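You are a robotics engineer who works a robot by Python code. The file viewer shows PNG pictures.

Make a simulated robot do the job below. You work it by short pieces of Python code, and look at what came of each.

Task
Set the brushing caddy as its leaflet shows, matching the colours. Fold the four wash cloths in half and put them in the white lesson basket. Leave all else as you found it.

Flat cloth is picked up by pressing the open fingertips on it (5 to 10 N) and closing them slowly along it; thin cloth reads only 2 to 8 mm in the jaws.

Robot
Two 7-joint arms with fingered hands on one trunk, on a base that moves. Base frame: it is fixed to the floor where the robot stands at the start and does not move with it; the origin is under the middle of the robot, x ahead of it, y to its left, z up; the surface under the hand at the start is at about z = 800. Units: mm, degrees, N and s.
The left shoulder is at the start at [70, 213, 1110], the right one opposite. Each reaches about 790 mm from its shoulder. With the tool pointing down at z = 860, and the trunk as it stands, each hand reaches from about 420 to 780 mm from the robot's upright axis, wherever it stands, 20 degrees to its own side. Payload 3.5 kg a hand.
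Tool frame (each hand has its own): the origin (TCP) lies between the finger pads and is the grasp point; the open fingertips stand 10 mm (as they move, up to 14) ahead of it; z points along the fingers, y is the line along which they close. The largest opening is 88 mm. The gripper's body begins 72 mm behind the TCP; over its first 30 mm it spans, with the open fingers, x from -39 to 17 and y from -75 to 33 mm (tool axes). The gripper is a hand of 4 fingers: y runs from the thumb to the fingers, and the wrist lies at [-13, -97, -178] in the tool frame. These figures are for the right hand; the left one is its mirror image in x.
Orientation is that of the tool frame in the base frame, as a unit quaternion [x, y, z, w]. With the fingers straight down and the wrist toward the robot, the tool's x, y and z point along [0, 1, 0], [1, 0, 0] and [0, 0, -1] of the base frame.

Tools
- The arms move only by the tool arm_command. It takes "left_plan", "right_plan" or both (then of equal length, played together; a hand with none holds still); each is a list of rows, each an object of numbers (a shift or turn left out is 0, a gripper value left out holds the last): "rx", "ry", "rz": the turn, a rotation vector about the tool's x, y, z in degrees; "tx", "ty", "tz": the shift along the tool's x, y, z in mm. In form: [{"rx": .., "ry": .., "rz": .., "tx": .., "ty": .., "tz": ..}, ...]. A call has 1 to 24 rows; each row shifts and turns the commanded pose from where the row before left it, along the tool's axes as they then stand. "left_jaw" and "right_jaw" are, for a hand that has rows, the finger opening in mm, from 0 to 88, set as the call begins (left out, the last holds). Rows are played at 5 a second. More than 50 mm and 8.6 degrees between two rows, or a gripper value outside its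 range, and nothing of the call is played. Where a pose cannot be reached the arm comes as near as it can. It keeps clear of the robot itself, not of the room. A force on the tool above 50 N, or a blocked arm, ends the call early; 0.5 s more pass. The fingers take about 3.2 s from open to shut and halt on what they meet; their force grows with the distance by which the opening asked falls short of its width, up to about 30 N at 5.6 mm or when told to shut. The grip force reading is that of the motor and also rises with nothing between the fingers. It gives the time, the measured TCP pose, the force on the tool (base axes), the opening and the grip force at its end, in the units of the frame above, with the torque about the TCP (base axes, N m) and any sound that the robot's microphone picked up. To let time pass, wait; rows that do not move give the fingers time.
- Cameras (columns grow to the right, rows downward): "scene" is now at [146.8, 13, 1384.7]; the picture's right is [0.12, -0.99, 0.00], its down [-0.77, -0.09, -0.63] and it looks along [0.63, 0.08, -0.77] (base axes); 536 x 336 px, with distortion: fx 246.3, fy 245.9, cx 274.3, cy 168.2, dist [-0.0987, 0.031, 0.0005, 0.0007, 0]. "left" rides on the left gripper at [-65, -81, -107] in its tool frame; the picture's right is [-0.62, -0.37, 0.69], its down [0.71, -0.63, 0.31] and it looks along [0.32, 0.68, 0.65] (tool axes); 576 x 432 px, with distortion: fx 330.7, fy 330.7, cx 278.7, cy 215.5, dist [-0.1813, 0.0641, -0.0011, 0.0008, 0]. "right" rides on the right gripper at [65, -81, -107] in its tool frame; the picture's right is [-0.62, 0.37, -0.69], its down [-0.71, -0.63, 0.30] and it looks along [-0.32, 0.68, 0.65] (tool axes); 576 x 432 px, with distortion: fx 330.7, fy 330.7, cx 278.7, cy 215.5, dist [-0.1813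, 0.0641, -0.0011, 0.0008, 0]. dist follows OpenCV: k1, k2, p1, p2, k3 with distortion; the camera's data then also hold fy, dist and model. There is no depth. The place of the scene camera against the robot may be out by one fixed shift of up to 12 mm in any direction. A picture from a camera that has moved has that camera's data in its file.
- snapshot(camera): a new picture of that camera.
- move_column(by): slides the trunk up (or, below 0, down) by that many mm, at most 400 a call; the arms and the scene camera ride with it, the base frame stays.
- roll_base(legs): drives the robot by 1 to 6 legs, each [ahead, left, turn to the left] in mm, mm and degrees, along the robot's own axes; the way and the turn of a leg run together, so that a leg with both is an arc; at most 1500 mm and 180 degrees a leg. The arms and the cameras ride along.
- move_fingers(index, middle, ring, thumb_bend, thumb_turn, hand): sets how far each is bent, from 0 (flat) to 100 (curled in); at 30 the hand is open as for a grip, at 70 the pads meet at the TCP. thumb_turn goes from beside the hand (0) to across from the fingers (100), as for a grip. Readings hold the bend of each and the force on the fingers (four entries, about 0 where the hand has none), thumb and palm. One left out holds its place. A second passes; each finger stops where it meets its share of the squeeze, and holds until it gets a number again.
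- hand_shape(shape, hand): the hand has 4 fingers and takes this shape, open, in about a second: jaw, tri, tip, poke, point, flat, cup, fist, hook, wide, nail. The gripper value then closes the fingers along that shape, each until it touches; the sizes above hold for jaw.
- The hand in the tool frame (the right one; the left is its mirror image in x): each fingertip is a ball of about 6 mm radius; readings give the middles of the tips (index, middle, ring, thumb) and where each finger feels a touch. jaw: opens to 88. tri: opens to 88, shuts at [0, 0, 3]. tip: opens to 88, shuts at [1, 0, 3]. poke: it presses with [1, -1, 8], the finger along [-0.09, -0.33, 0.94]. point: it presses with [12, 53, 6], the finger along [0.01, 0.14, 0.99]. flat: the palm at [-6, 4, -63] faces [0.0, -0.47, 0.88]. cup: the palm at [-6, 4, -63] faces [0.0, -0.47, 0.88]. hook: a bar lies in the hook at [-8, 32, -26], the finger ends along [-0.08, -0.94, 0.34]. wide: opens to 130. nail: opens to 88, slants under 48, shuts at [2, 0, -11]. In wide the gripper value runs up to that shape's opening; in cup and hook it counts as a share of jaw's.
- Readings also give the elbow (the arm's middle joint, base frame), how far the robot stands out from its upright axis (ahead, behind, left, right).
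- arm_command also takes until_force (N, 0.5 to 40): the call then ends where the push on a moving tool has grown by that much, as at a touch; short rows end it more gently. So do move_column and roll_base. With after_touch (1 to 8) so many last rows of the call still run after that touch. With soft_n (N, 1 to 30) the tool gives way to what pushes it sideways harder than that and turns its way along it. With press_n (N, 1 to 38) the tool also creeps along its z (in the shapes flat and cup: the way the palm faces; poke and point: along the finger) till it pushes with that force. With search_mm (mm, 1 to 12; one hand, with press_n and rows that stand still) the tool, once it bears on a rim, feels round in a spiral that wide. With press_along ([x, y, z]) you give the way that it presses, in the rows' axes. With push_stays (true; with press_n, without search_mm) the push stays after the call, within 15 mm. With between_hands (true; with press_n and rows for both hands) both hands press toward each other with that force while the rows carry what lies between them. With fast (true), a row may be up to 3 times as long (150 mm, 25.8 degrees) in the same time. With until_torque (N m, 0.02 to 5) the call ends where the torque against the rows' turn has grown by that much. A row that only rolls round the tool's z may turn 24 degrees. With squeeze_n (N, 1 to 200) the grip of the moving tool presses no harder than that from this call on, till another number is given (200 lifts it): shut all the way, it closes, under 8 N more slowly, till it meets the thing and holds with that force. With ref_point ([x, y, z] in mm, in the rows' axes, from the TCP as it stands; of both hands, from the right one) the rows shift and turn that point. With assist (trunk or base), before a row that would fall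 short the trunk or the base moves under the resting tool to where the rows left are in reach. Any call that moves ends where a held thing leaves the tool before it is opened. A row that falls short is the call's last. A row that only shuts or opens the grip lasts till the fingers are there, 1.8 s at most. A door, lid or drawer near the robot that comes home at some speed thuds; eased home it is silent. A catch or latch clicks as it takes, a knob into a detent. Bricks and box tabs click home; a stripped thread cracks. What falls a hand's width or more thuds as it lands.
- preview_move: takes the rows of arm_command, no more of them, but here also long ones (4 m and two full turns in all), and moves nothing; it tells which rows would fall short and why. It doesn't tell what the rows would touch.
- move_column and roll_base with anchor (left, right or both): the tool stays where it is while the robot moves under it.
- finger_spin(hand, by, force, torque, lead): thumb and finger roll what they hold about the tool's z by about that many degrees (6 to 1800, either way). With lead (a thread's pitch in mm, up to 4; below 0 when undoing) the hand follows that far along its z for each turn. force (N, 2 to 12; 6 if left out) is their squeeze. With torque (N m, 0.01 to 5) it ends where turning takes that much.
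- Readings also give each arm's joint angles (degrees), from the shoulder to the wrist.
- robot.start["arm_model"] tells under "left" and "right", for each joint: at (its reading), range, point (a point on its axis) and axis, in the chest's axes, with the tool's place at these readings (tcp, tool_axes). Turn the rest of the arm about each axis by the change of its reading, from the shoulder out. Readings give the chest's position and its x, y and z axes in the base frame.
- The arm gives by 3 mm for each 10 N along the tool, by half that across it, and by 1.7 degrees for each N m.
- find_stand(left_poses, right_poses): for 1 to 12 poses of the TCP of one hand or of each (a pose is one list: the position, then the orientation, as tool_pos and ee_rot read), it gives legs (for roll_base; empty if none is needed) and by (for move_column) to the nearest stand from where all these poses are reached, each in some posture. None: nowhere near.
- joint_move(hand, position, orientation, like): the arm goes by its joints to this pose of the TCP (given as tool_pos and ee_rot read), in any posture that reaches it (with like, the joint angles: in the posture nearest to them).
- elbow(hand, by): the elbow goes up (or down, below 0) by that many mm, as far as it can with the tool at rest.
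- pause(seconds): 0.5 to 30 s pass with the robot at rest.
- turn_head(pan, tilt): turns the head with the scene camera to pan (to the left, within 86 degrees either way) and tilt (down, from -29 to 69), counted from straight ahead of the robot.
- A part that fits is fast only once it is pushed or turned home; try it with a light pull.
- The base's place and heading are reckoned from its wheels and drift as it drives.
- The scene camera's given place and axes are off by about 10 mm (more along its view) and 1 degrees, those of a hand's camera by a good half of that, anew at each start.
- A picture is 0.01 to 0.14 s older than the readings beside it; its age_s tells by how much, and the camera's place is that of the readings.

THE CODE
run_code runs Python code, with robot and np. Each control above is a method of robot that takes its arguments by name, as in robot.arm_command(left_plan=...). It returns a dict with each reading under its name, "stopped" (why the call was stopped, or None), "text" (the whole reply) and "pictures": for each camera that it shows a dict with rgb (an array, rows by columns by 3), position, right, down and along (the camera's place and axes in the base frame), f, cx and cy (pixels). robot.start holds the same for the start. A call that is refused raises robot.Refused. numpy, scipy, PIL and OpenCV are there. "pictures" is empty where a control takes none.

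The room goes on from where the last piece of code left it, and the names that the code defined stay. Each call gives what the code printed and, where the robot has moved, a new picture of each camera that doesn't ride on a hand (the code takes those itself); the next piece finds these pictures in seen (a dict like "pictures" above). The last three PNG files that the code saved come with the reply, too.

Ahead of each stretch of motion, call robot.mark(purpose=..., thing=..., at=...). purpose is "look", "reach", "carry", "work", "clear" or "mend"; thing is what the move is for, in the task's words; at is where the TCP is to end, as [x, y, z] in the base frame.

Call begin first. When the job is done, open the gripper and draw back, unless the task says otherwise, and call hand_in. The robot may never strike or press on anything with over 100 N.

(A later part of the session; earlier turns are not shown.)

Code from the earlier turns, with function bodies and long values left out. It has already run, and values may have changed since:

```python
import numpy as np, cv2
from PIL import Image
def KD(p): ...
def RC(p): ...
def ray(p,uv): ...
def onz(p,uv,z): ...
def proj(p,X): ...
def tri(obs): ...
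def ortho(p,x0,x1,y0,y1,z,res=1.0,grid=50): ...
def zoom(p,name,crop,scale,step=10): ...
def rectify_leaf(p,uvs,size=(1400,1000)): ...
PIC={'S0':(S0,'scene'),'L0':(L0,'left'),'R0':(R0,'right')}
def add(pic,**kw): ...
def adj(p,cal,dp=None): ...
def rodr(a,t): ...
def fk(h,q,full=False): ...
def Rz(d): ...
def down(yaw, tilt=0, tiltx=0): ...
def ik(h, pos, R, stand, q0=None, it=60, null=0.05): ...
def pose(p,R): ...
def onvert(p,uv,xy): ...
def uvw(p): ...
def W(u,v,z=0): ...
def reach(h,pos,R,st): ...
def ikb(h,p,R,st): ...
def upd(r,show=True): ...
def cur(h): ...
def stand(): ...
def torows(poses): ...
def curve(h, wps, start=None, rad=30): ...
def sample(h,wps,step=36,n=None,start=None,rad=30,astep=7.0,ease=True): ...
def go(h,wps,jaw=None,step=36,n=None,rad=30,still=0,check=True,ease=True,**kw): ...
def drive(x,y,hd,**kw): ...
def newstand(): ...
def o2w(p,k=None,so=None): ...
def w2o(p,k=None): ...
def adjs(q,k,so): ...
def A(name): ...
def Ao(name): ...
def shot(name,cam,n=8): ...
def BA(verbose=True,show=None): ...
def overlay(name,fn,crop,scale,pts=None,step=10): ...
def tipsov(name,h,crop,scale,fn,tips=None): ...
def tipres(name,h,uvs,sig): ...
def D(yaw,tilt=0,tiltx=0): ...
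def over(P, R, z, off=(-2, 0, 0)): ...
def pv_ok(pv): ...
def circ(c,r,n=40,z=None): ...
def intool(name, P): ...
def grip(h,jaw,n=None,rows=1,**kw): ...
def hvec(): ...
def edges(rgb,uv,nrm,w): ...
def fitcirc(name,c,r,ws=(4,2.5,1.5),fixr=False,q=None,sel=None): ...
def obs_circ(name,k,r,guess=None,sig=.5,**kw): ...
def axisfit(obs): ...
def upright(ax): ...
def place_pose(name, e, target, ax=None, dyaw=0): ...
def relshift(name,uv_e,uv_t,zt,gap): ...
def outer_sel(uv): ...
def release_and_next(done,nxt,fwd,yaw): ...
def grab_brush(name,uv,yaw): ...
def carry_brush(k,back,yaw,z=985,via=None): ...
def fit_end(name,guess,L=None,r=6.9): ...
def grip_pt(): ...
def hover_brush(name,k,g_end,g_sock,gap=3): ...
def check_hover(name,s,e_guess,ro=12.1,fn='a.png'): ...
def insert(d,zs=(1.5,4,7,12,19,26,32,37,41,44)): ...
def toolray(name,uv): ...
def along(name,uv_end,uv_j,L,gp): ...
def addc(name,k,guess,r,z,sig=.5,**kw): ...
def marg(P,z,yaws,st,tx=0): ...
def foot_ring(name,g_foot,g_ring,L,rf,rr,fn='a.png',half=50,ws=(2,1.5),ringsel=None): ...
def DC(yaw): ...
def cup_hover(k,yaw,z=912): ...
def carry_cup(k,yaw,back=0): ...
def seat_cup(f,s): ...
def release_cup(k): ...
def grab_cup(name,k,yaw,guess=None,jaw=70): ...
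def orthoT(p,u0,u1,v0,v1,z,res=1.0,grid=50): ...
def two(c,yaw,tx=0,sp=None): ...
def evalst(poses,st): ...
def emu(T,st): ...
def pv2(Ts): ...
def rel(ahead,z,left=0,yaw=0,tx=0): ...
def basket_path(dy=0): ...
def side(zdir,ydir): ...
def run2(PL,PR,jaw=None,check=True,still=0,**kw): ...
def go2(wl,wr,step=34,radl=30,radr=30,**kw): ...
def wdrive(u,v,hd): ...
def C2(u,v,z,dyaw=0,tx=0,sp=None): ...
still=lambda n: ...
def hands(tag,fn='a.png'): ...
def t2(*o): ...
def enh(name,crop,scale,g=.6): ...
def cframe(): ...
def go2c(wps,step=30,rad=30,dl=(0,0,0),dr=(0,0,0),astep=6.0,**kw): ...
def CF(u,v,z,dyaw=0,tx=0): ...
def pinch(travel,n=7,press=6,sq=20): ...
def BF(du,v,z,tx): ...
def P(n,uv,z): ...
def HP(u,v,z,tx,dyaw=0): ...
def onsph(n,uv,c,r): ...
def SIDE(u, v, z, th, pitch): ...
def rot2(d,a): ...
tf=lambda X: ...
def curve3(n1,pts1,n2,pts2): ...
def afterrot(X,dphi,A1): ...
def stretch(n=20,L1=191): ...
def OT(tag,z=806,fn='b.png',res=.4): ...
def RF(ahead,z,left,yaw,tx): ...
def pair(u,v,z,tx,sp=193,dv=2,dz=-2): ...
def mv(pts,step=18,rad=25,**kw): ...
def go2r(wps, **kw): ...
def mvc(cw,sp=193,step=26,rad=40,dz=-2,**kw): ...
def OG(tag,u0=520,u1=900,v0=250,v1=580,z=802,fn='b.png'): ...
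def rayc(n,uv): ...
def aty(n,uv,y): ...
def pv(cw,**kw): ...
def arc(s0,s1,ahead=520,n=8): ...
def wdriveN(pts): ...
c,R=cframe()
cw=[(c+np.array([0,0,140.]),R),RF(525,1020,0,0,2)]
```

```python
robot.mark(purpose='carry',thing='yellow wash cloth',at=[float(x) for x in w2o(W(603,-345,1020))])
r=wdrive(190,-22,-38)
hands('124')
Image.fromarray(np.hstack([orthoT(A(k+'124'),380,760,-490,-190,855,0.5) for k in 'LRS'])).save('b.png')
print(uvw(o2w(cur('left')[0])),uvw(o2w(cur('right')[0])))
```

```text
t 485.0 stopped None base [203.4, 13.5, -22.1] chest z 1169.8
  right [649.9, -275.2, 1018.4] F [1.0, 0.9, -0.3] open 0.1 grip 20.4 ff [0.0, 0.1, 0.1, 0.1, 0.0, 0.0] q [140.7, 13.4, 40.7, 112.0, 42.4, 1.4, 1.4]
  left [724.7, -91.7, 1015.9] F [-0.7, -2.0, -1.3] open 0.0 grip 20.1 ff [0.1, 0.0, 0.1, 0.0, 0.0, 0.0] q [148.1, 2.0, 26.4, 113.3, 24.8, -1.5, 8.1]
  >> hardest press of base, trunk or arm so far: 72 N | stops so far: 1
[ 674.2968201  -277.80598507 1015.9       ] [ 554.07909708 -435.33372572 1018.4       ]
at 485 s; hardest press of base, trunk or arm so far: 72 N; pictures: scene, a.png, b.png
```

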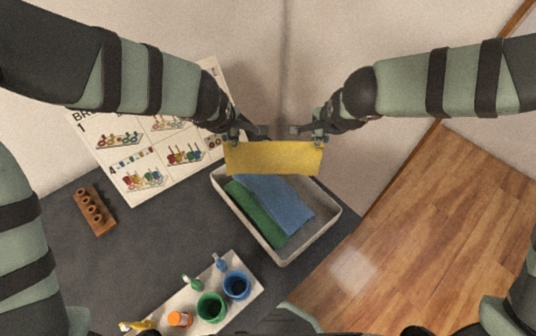

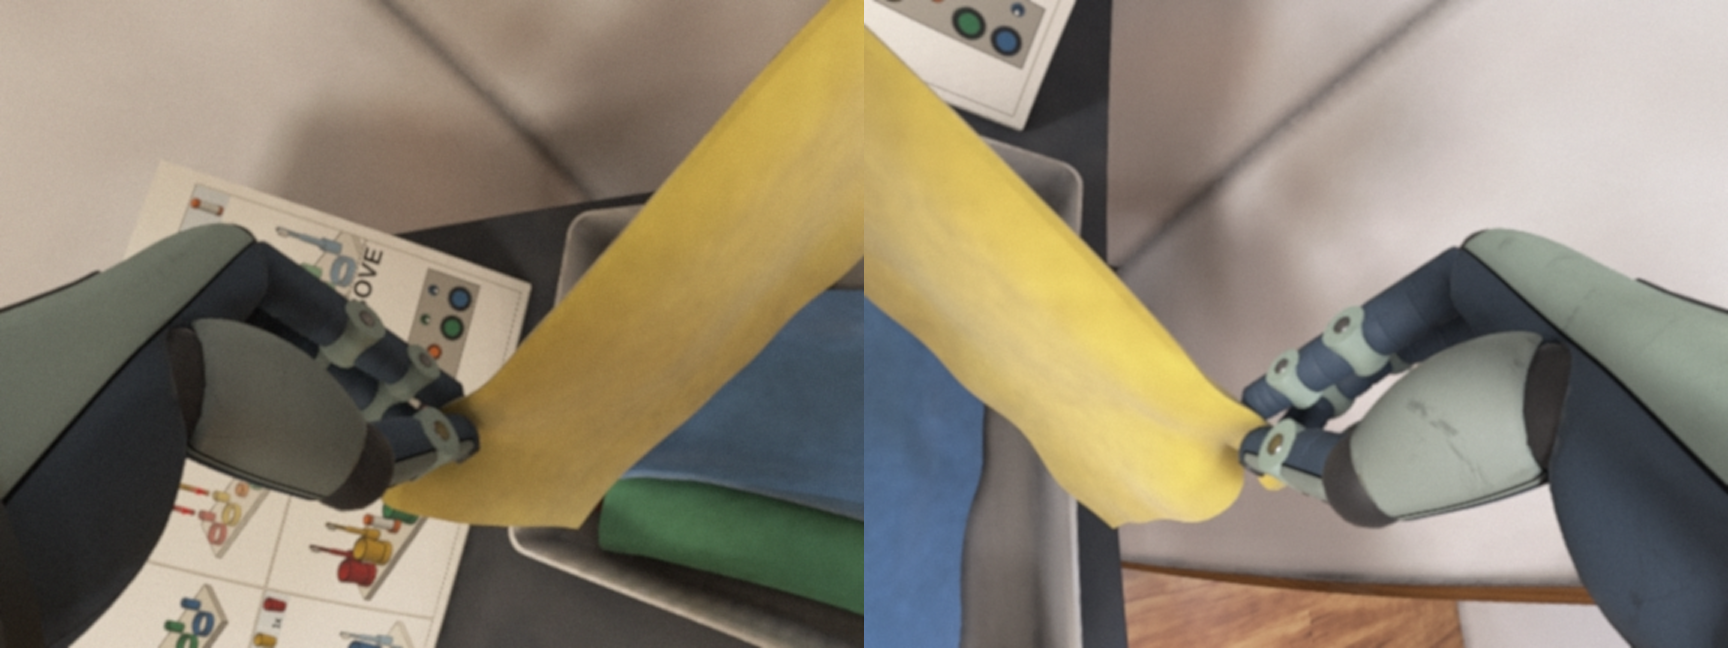

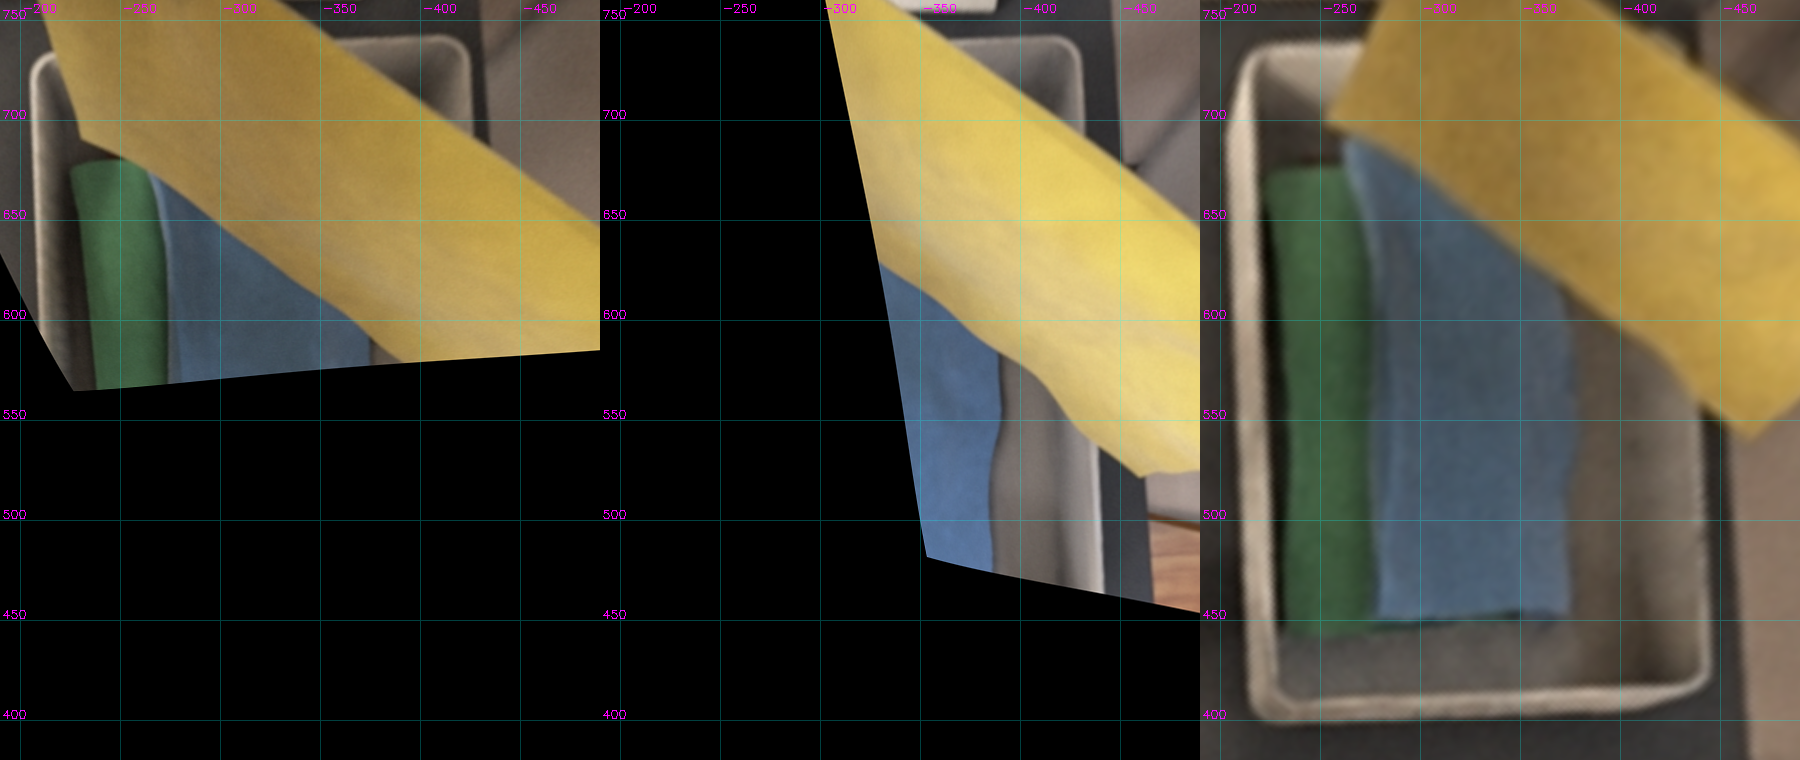

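```python
robot.mark(purpose='carry',thing='yellow wash cloth',at=[float(x) for x in HP(575,-302,860,2,2)[0]])
cw=[HP(575,-474,992,0,2),HP(575,-474,936,0,2),HP(575,-385,903,1,2),HP(575,-345,886,2,2),HP(575,-319,874,2,2)]
print(pv(cw,step=21,rad=22,sp=195))
r=mvc(cw,step=21,rad=22,sp=195)
hands('125');OT('125',835)
```

```text
20 every row is in reach
t 489.6 stopped None base [203.5, 13.4, -22.1] chest z 1170.3
  right [547.1, -184.7, 874.9] F [2.1, 0.0, 0.0] open 0.0 grip 19.9 ff [0.1, 0.0, 0.1, 0.0, 0.0, 0.1] q [120.7, -18.4, 49.2, 114.4, 68.7, -5.6, 82.3]
  left [732.9, -127.8, 873.3] F [-1.6, -1.0, -1.2] open 0.0 grip 20.6 ff [0.1, 0.0, 0.0, 0.1, 0.1, 0.0] q [120.2, 4.7, 14.0, 95.1, -11.8, -2.1, -47.5]
  >> left joints allow a turn about the tool's z of: [100.0, -110.0] | right joints allow a turn about the tool's z of: [150.0, -250.0] | hardest press of base, trunk or arm so far: 72 N | stops so far: 1
  rows 20 miss [0.1 0.8 0.3] [ 0.6  1.6 -0.1] elbows [607.0, 99.2, 1293.9] [458.9, -196.0, 1294.0]
at 490 s; hardest press of base, trunk or arm so far: 72 N; pictures: scene, a.png, b.png
```

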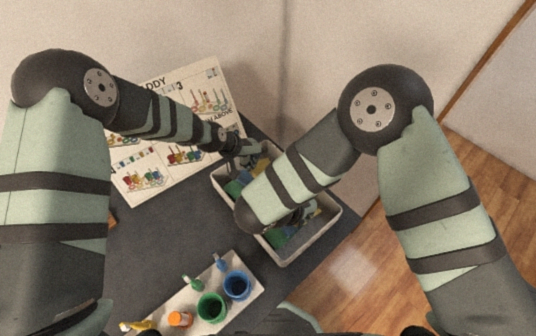

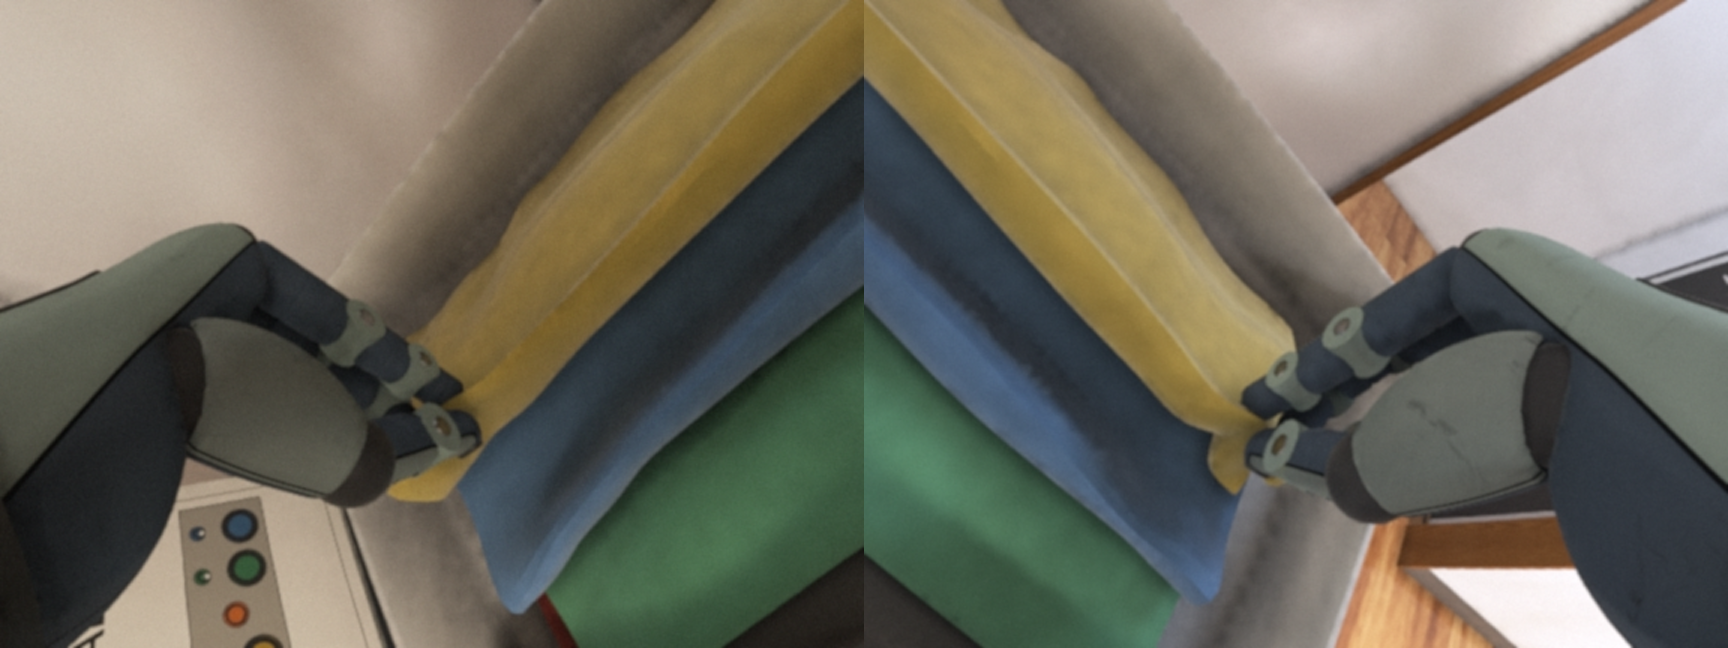

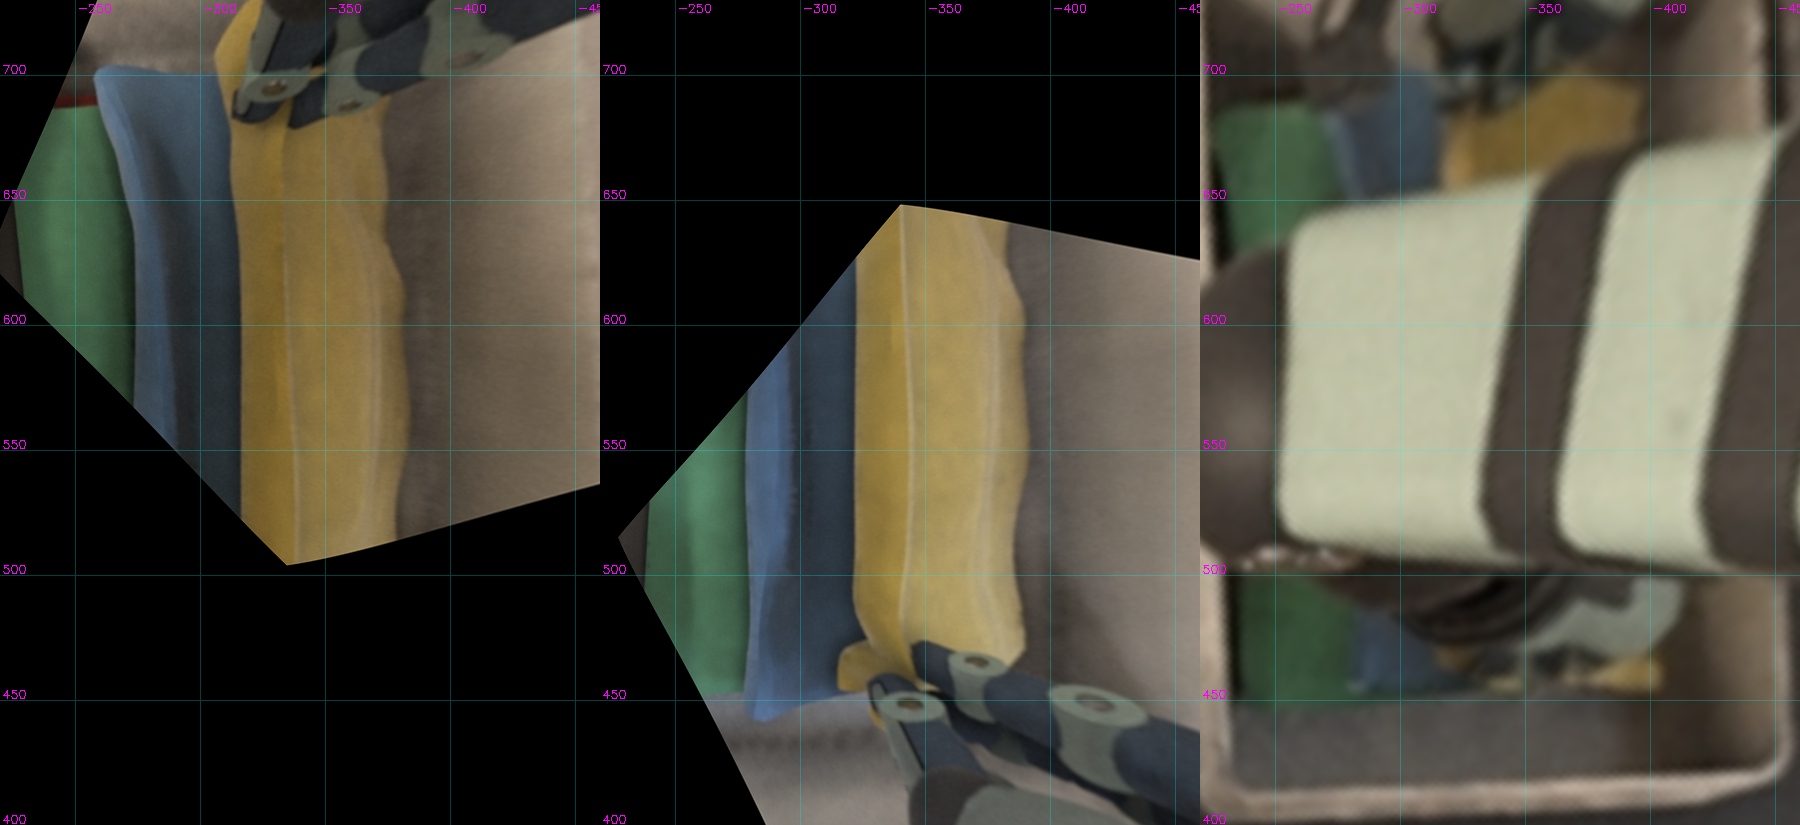

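```python
r=mvc([HP(575,-297,861,2,2)],step=9,sp=194.5)
robot.mark(purpose='clear',thing='yellow wash cloth',at=[float(x) for x in HP(575,-335,965,3,2)[0]])
r=upd(robot.arm_command(left_plan=still(1),right_plan=still(1),left_jaw=30,right_jaw=30))
hands('126','c.png')
cw=[HP(575,-290,866,3,2),HP(575,-292,900,3,2),HP(575,-335,965,3,2)]
print(pv(cw,step=16,rad=6))
r=mvc(cw,step=16,rad=6,sp=195,dz=0)
hands('127');OT('127',835)
```

```text
t 491.0 stopped None base [203.5, 13.4, -22.1] chest z 1170.0
  right [541.1, -164.8, 862.4] F [1.7, -0.1, 0.0] open 0.0 grip 19.5 ff [0.0, 0.1, 0.0, 0.0, 0.1, 0.0] q [117.0, -20.8, 51.3, 112.5, 72.0, -5.1, 84.5]
  left [726.5, -107.2, 860.3] F [-2.0, -1.3, -1.3] open 0.0 grip 19.9 ff [0.0, 0.0, 0.0, 0.0, 0.1, 0.0] q [119.4, 7.5, 13.3, 98.0, -12.2, -0.2, -50.7]
  >> left joints allow a turn about the tool's z of: [120.0, -120.0] | right joints allow a turn about the tool's z of: [140.0, -70.0] | hardest press of base, trunk or arm so far: 72 N | stops so far: 1
  rows 5 miss [-0.3  0.3  0.3] [0.1 0.2 0.4] elbows [612.9, 113.0, 1290.0] [466.0, -185.9, 1274.8]
t 492.9 stopped None base [203.5, 13.4, -22.1] chest z 1170.0
  right [540.6, -165.3, 861.6] F [0.0, -0.3, -0.1] open 29.1 grip 0.0 ff [0.1, 0.0, 0.0, 0.1, 0.0, 0.0] q [116.9, -20.8, 51.2, 112.6, 71.9, -5.0, 84.5]
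  left [726.9, -107.4, 860.2] F [-0.2, -0.3, -1.3] open 30.2 grip 0.1 ff [0.0, 0.0, 0.0, 0.1, 0.1, 0.0] q [119.4, 7.5, 13.2, 97.9, -12.2, -0.3, -50.7]
  >> left joints allow a turn about the tool's z of: [120.0, -120.0] | right joints allow a turn about the tool's z of: [140.0, -70.0] | hardest press of base, trunk or arm so far: 72 N | stops so far: 1
9 every row is in reach
t 495.1 stopped None base [203.5, 13.4, -22.1] chest z 1169.3
  right [549.7, -202.2, 965.6] F [0.0, -0.2, -0.1] open 29.1 grip 0.0 ff [0.0, 0.0, 0.1, 0.1, 0.0, 0.1] q [135.2, -8.6, 56.0, 120.0, 70.1, -15.2, 74.6]
  left [737.3, -144.5, 965.4] F [0.0, -0.4, -1.4] open 30.2 grip 0.2 ff [0.0, 0.0, 0.0, 0.0, 0.0, 0.1] q [132.2, 4.4, 17.4, 94.5, -8.1, -14.5, -41.5]
  >> left joints allow a turn about the tool's z of: [90.0, -70.0] | right joints allow a turn about the tool's z of: [150.0, -250.0] | hardest press of base, trunk or arm so far: 72 N | stops so far: 1
  rows 9 miss [ 0.3 -0.4  0.4] [-1.  -0.5  0.6] elbows [576.1, 108.0, 1347.0] [414.0, -226.9, 1363.0]
at 495 s; hardest press of base, trunk or arm so far: 72 N; pictures: scene, c.png, a.png, b.png
```

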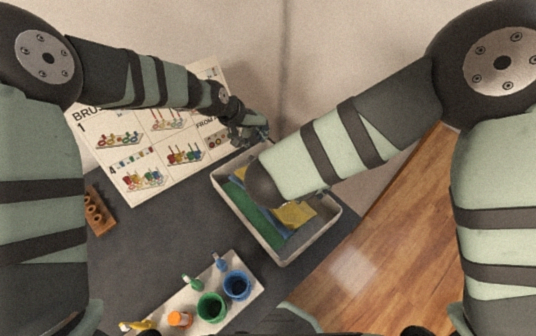

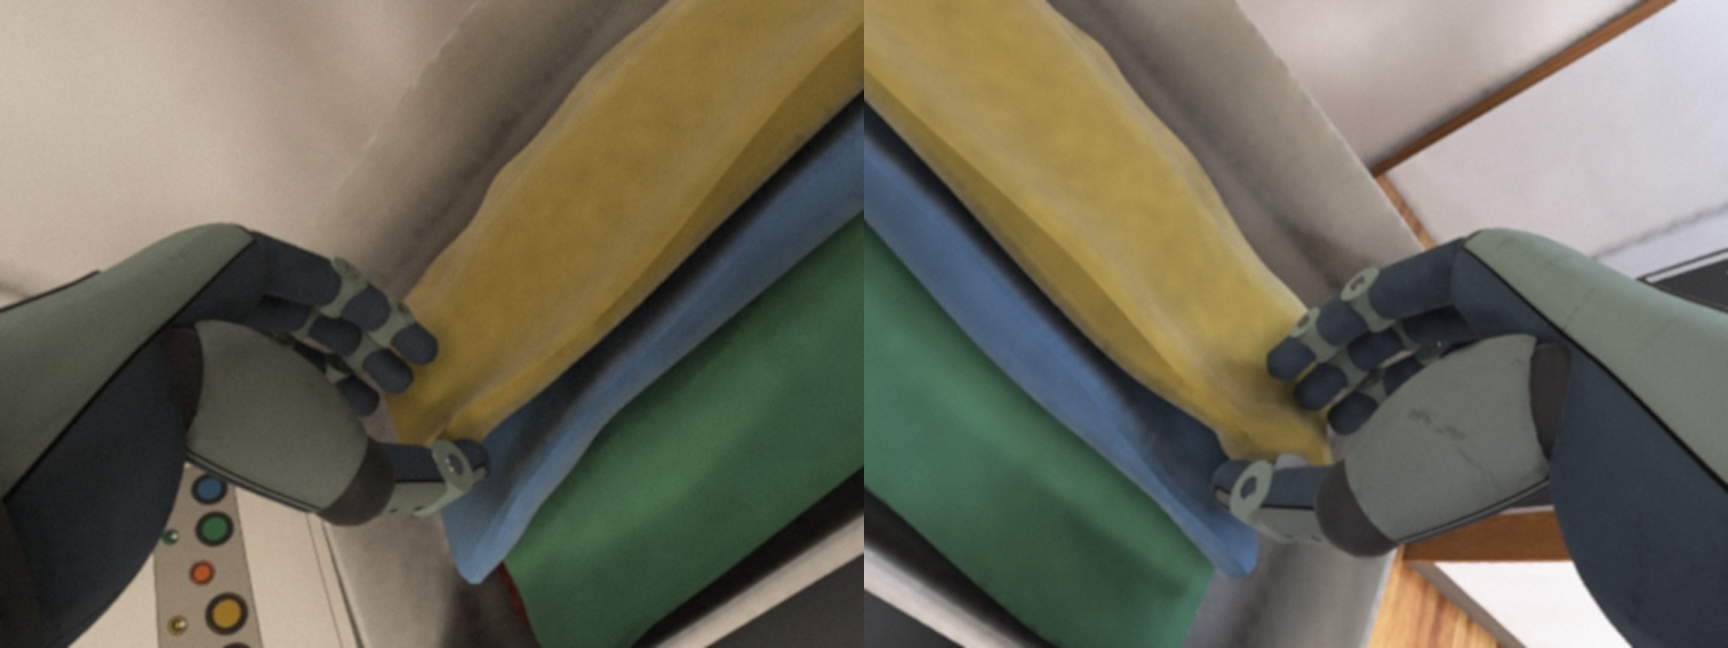

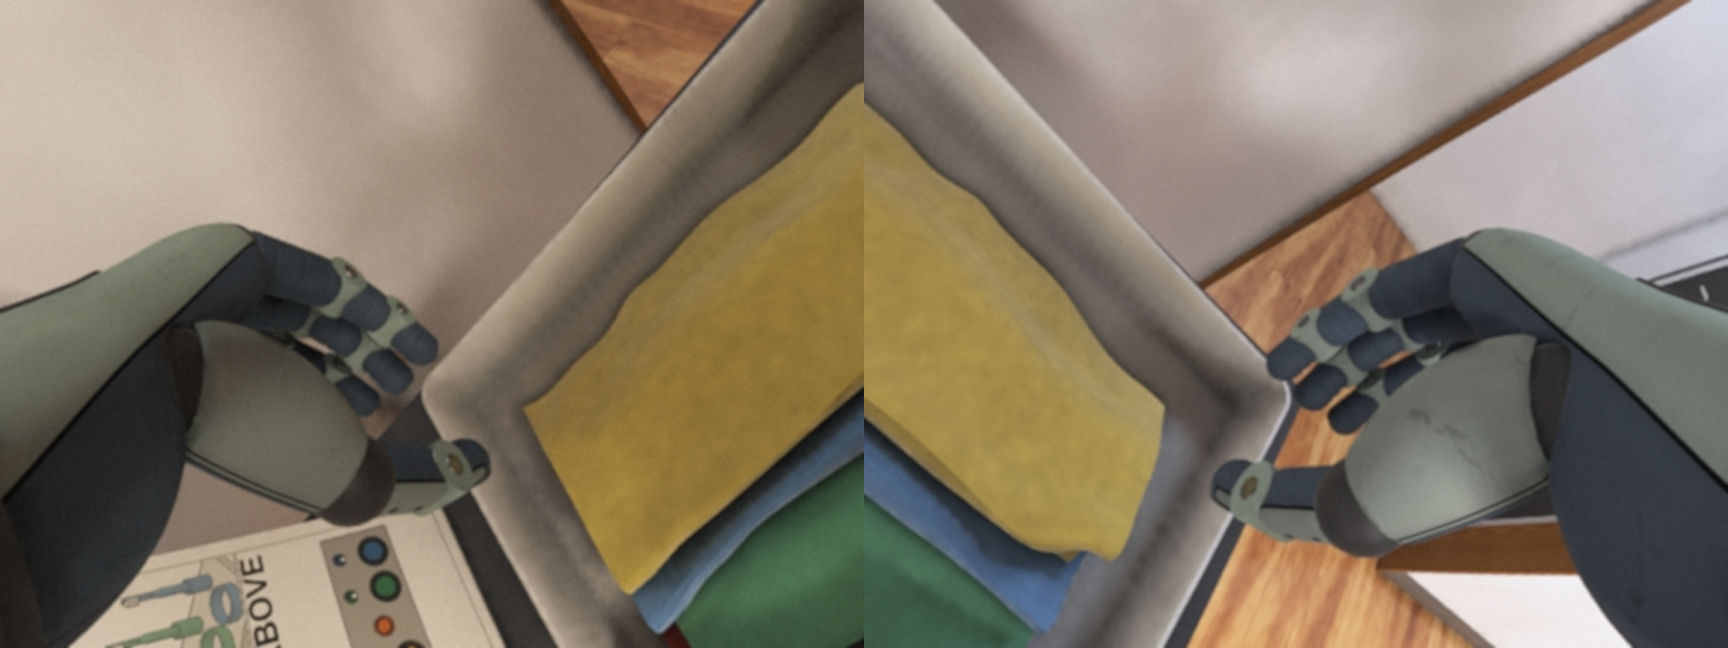

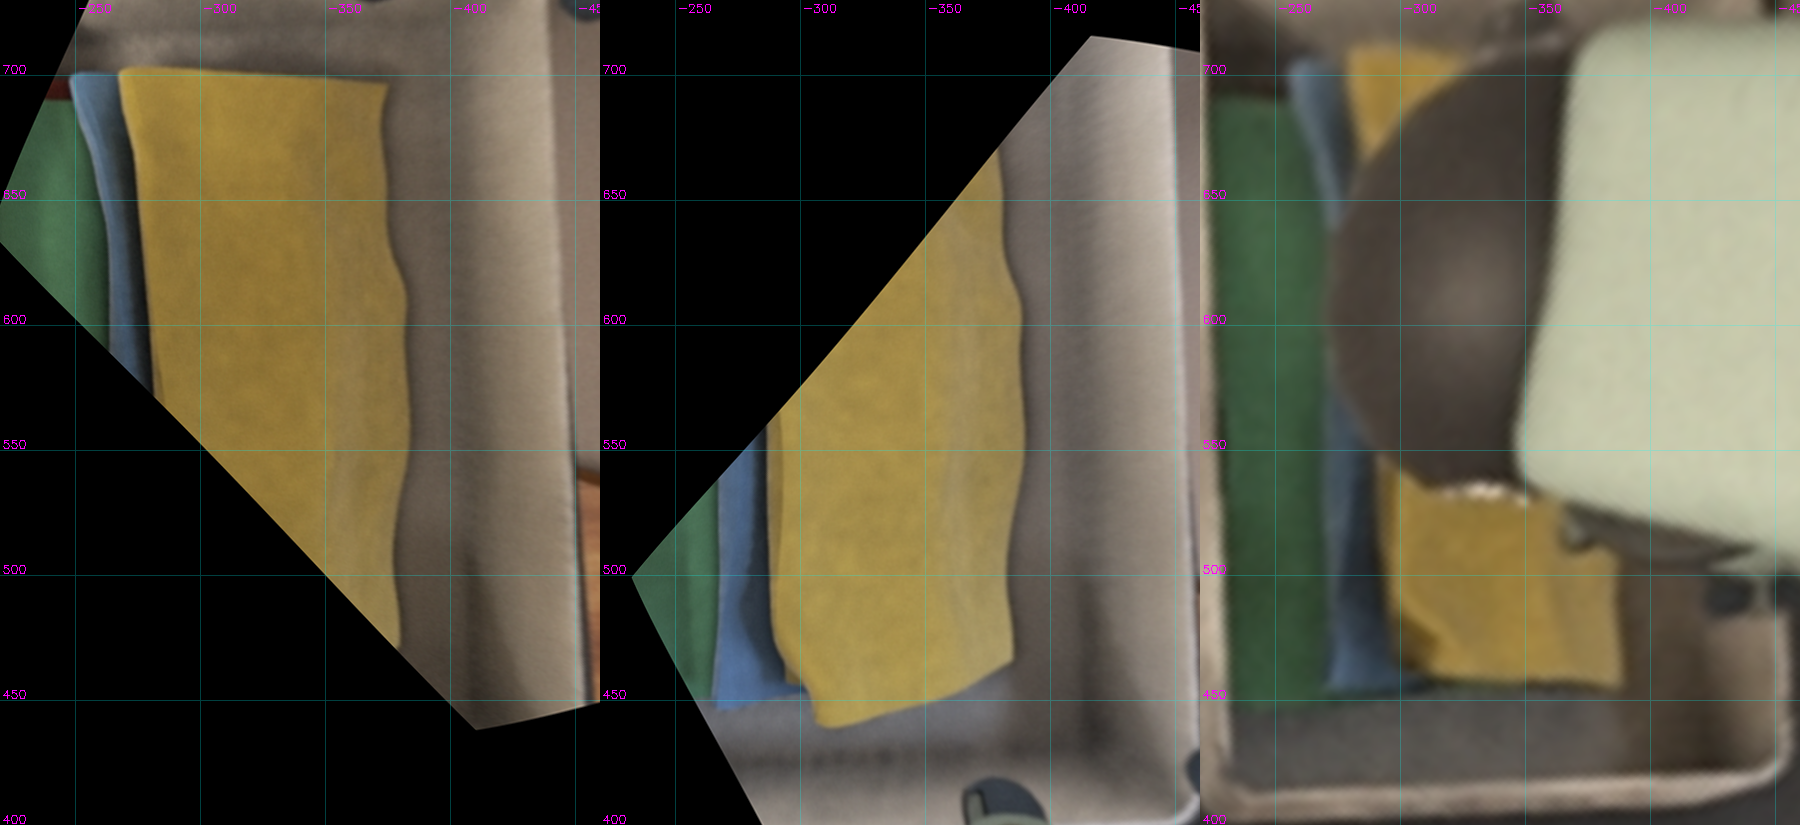

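```python
Image.fromarray(np.hstack([enh('R127',(40,240,240,432),4.4,.75),enh('R126',(140,200,340,392),4.4,.75)])).save('a.png')
Image.fromarray(enh('S127',(240,180,340,265),12,.8)).save('b.png')
rows=[]
for z in(810,830,845,860):
    rows.append(np.vstack([orthoT(A(n),560,620,-420,-210,z,0.47) for n in('L126','L127')]))
Image.fromarray(np.hstack(rows)).save('c.png')
```

```text
at 495 s; hardest press of base, trunk or arm so far: 72 N; pictures: a.png, b.png, c.png
```

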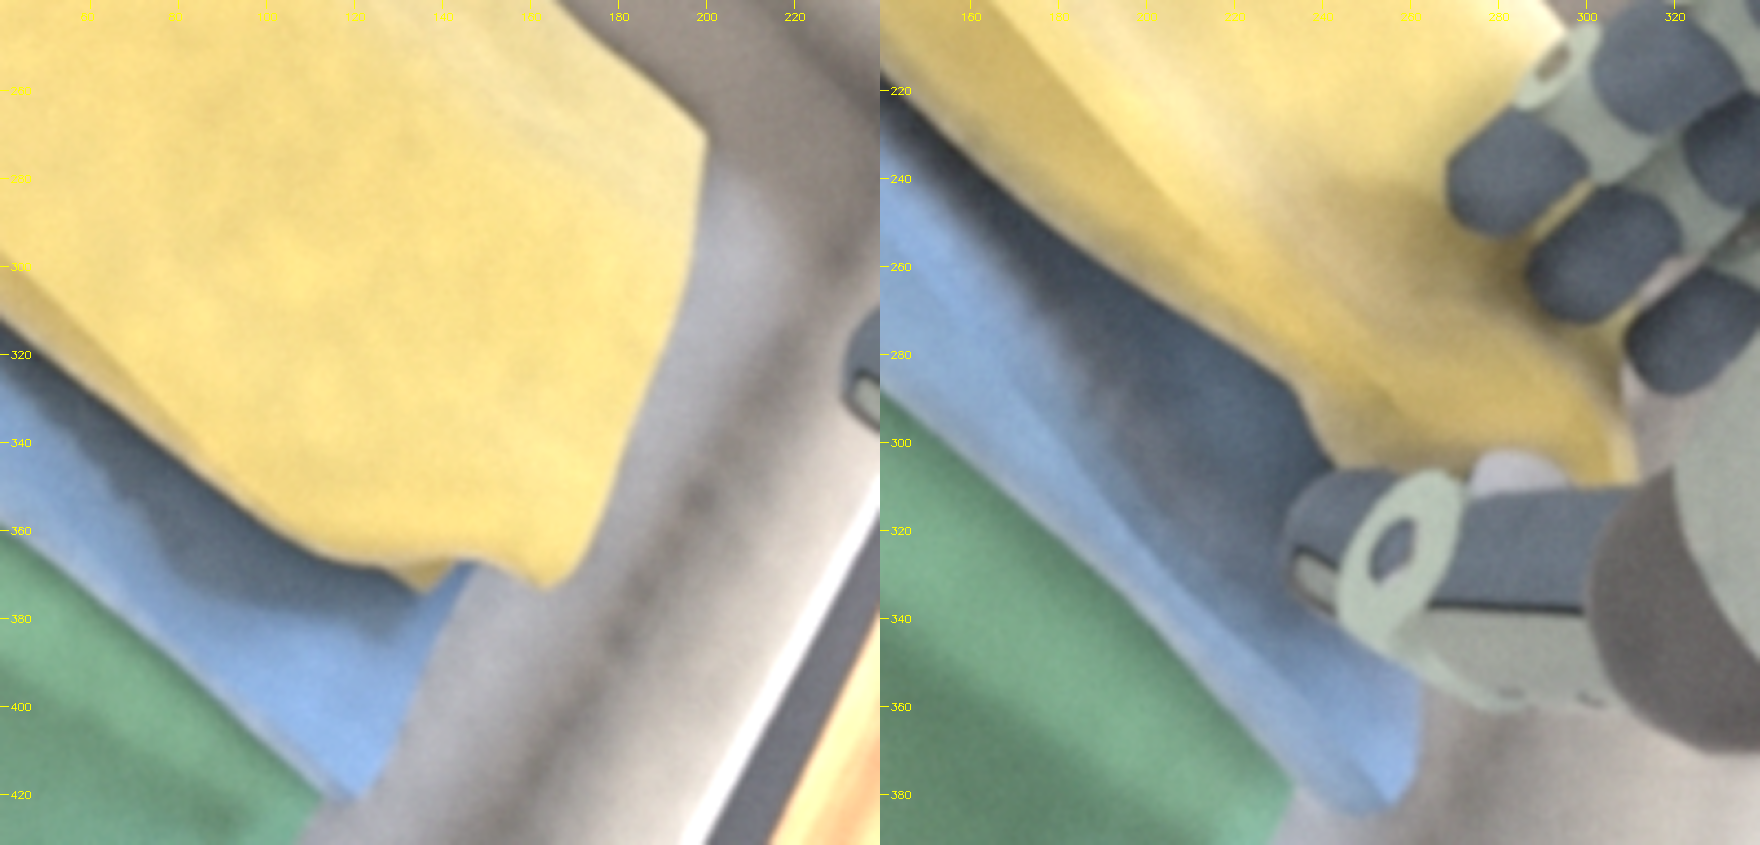

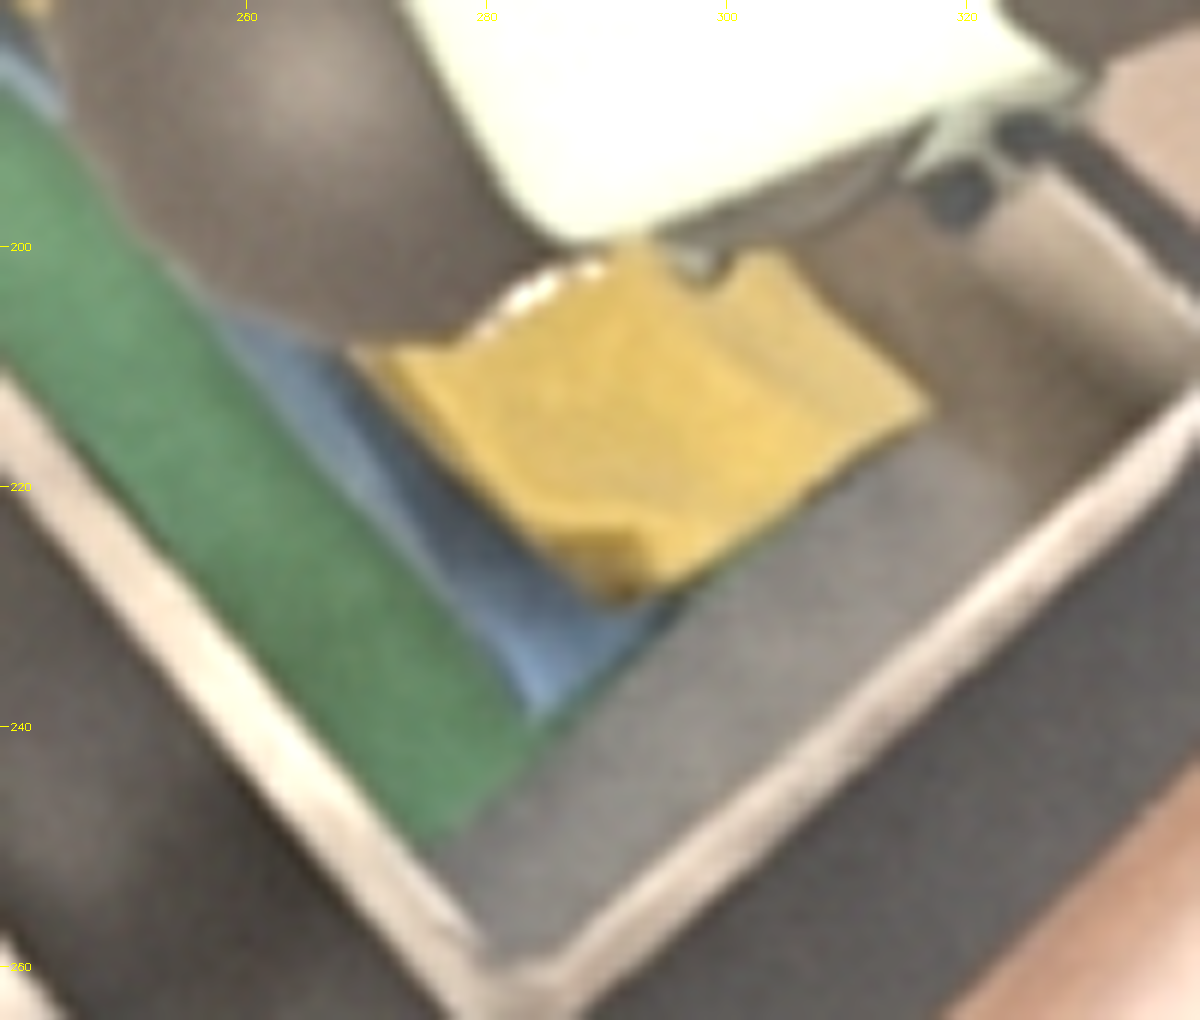

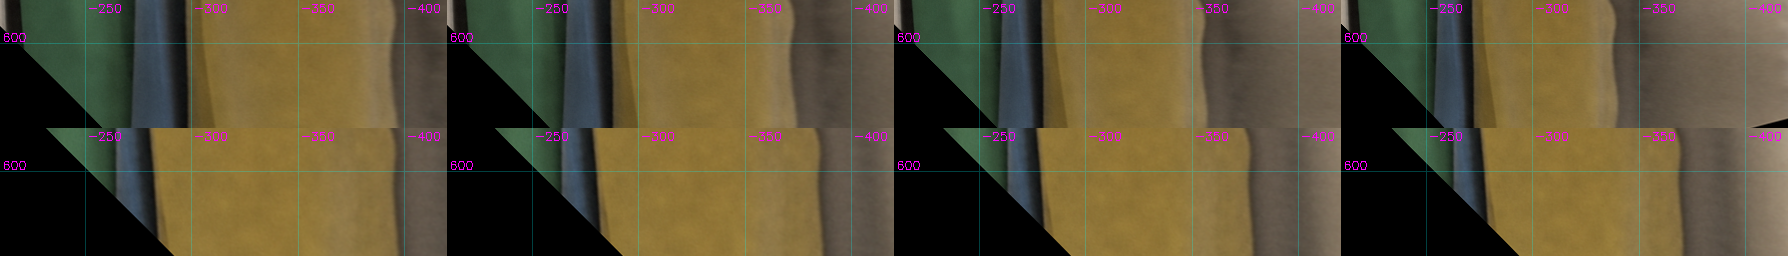

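```python
t2(('R127',(163,373)),('S127',(292.5,223.5)))
t2(('R127',(200,270)),('S127',(317,213)))
t2(('R127',(136,374)),('S127',(291,230)))
t2(('R127',(120,421)),('S127',(284.5,239.5)))
t2(('R127',(200,270)),('L127',(575,56)))
```

```text
[ 462. -298.  886.] [1. 1.]
[ 461. -396.  816.] [1.1 1.1]
[ 461. -295.  847.] [2.1 2.1]
[ 451. -267.  847.] [1.1 1.1]
[ 463. -388.  822.] [3.4 3.4]
at 495 s; hardest press of base, trunk or arm so far: 72 N; pictures: none, as the robot has not moved
```

```python
wp=[HP(475,-332,880,3,2),HP(475,-308,864,4,2),HP(475,-281,859,5,2),HP(475,-284,900,5,2),HP(478,-335,965,3,2)]
ps=sample('right',wp,13,rad=5);rows=torows(ps);print(len(rows))
print(robot.preview_move(right_plan=rows)['text'])
```

```text
22
every row is in reach
right fingertips at the last pose, as now bent (base frame): [[562.0, -216.0, 959.0], [548.0, -220.0, 960.0], [535.0, -225.0, 963.0], [544.0, -177.0, 963.0]]
at 495 s; hardest press of base, trunk or arm so far: 72 N; pictures: scene
```

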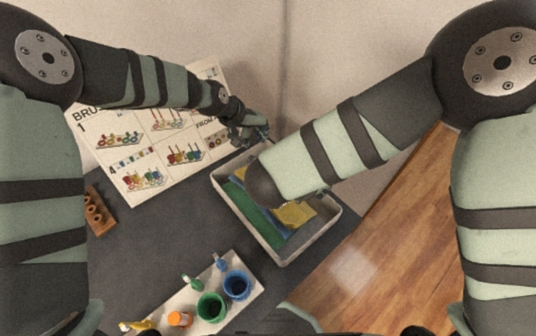

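```python
robot.mark(purpose='work',thing='yellow wash cloth (smooth the fold)',at=[float(x) for x in HP(475,-282,859,5,2)[0]])
r=go('right',[HP(475,-332,880,3,2),HP(475,-308,864,4,2),HP(475,-282,859,5,2)],jaw=0,step=11,rad=12)
hands('128')
```

```text
t 498.2 stopped None base [203.5, 13.4, -22.1] chest z 1169.8
  right [534.1, -147.4, 858.7] F [0.0, -1.0, 0.1] open 0.0 grip 20.4 ff [0.0, 0.0, 0.1, 0.0, 0.0, 0.0] q [115.7, -20.0, 53.7, 112.9, 72.0, -4.8, 84.8]
  >> right joints allow a turn about the tool's z of: [60.0, -70.0] | hardest press of base, trunk or arm so far: 72 N | stops so far: 1
  rows 14 miss [ 0.7  0.5 -0.3] 0.4
at 498 s; hardest press of base, trunk or arm so far: 72 N; pictures: scene, a.png
```

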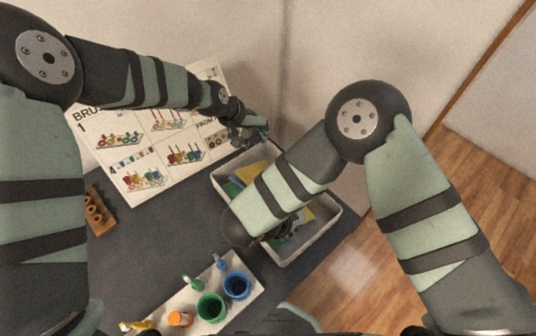

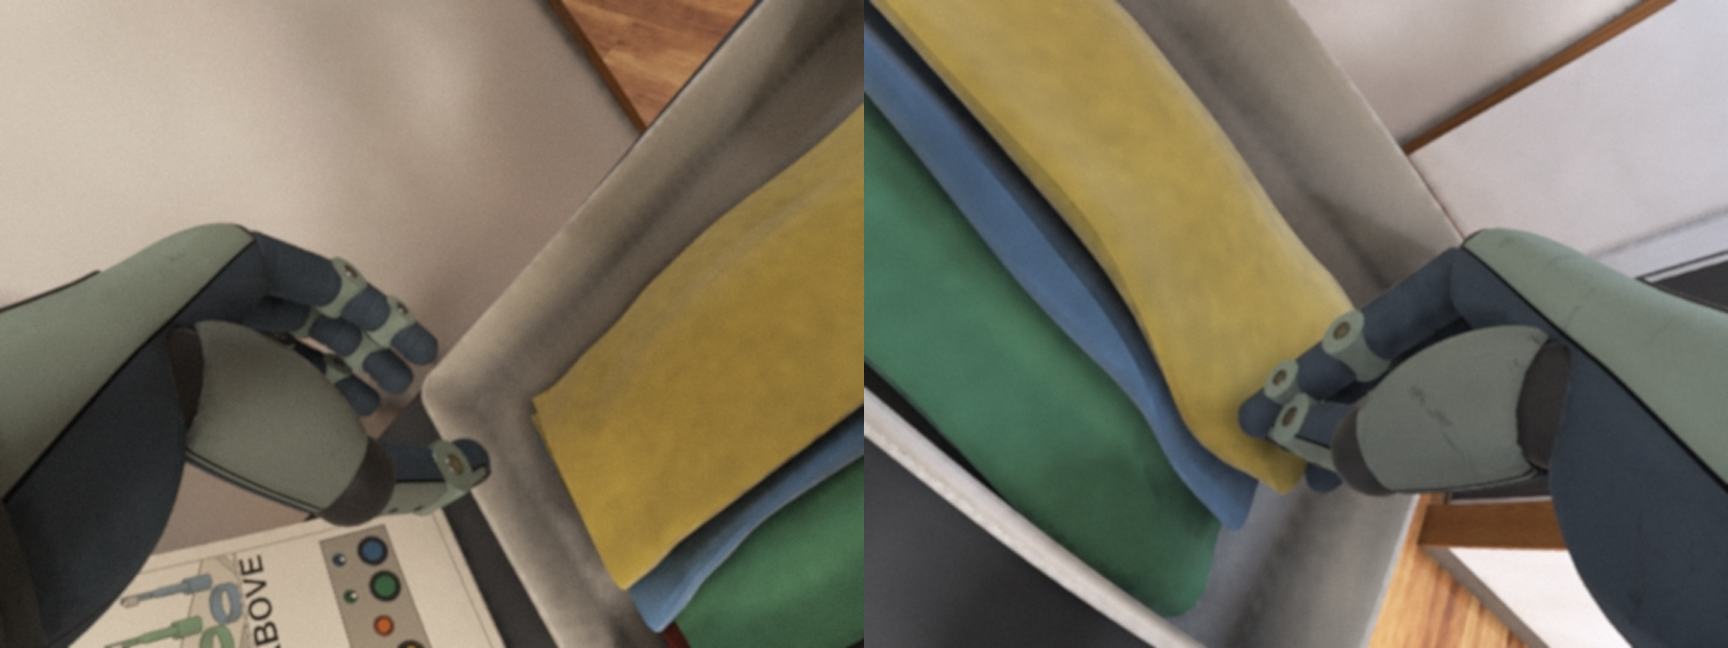

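```python
robot.mark(purpose='clear',thing='yellow wash cloth',at=[float(x) for x in HP(478,-338,965,3,2)[0]])
r=go('right',[HP(475,-282,900,5,2),HP(478,-338,965,3,2)],step=18,rad=20)
hands('129');OT('129',835)
Image.fromarray(enh('S129',(240,180,340,265),12,.8)).save('c.png')
```

```text
t 500.9 stopped None base [203.5, 13.4, -22.1] chest z 1169.7
  right [550.4, -201.8, 965.6] F [-0.2, -0.2, 0.1] open 0.0 grip 2.6 ff [0.0, 0.1, 0.0, 0.0, 0.0, 0.0] q [136.7, -9.6, 54.6, 120.1, 67.5, -16.0, 75.0]
  >> right joints allow a turn about the tool's z of: [150.0, -250.0] | hardest press of base, trunk or arm so far: 72 N | stops so far: 1
  rows 9 miss [-0.6 -0.6  0.6] 0.34
at 501 s; hardest press of base, trunk or arm so far: 72 N; pictures: scene, a.png, b.png, c.png
```

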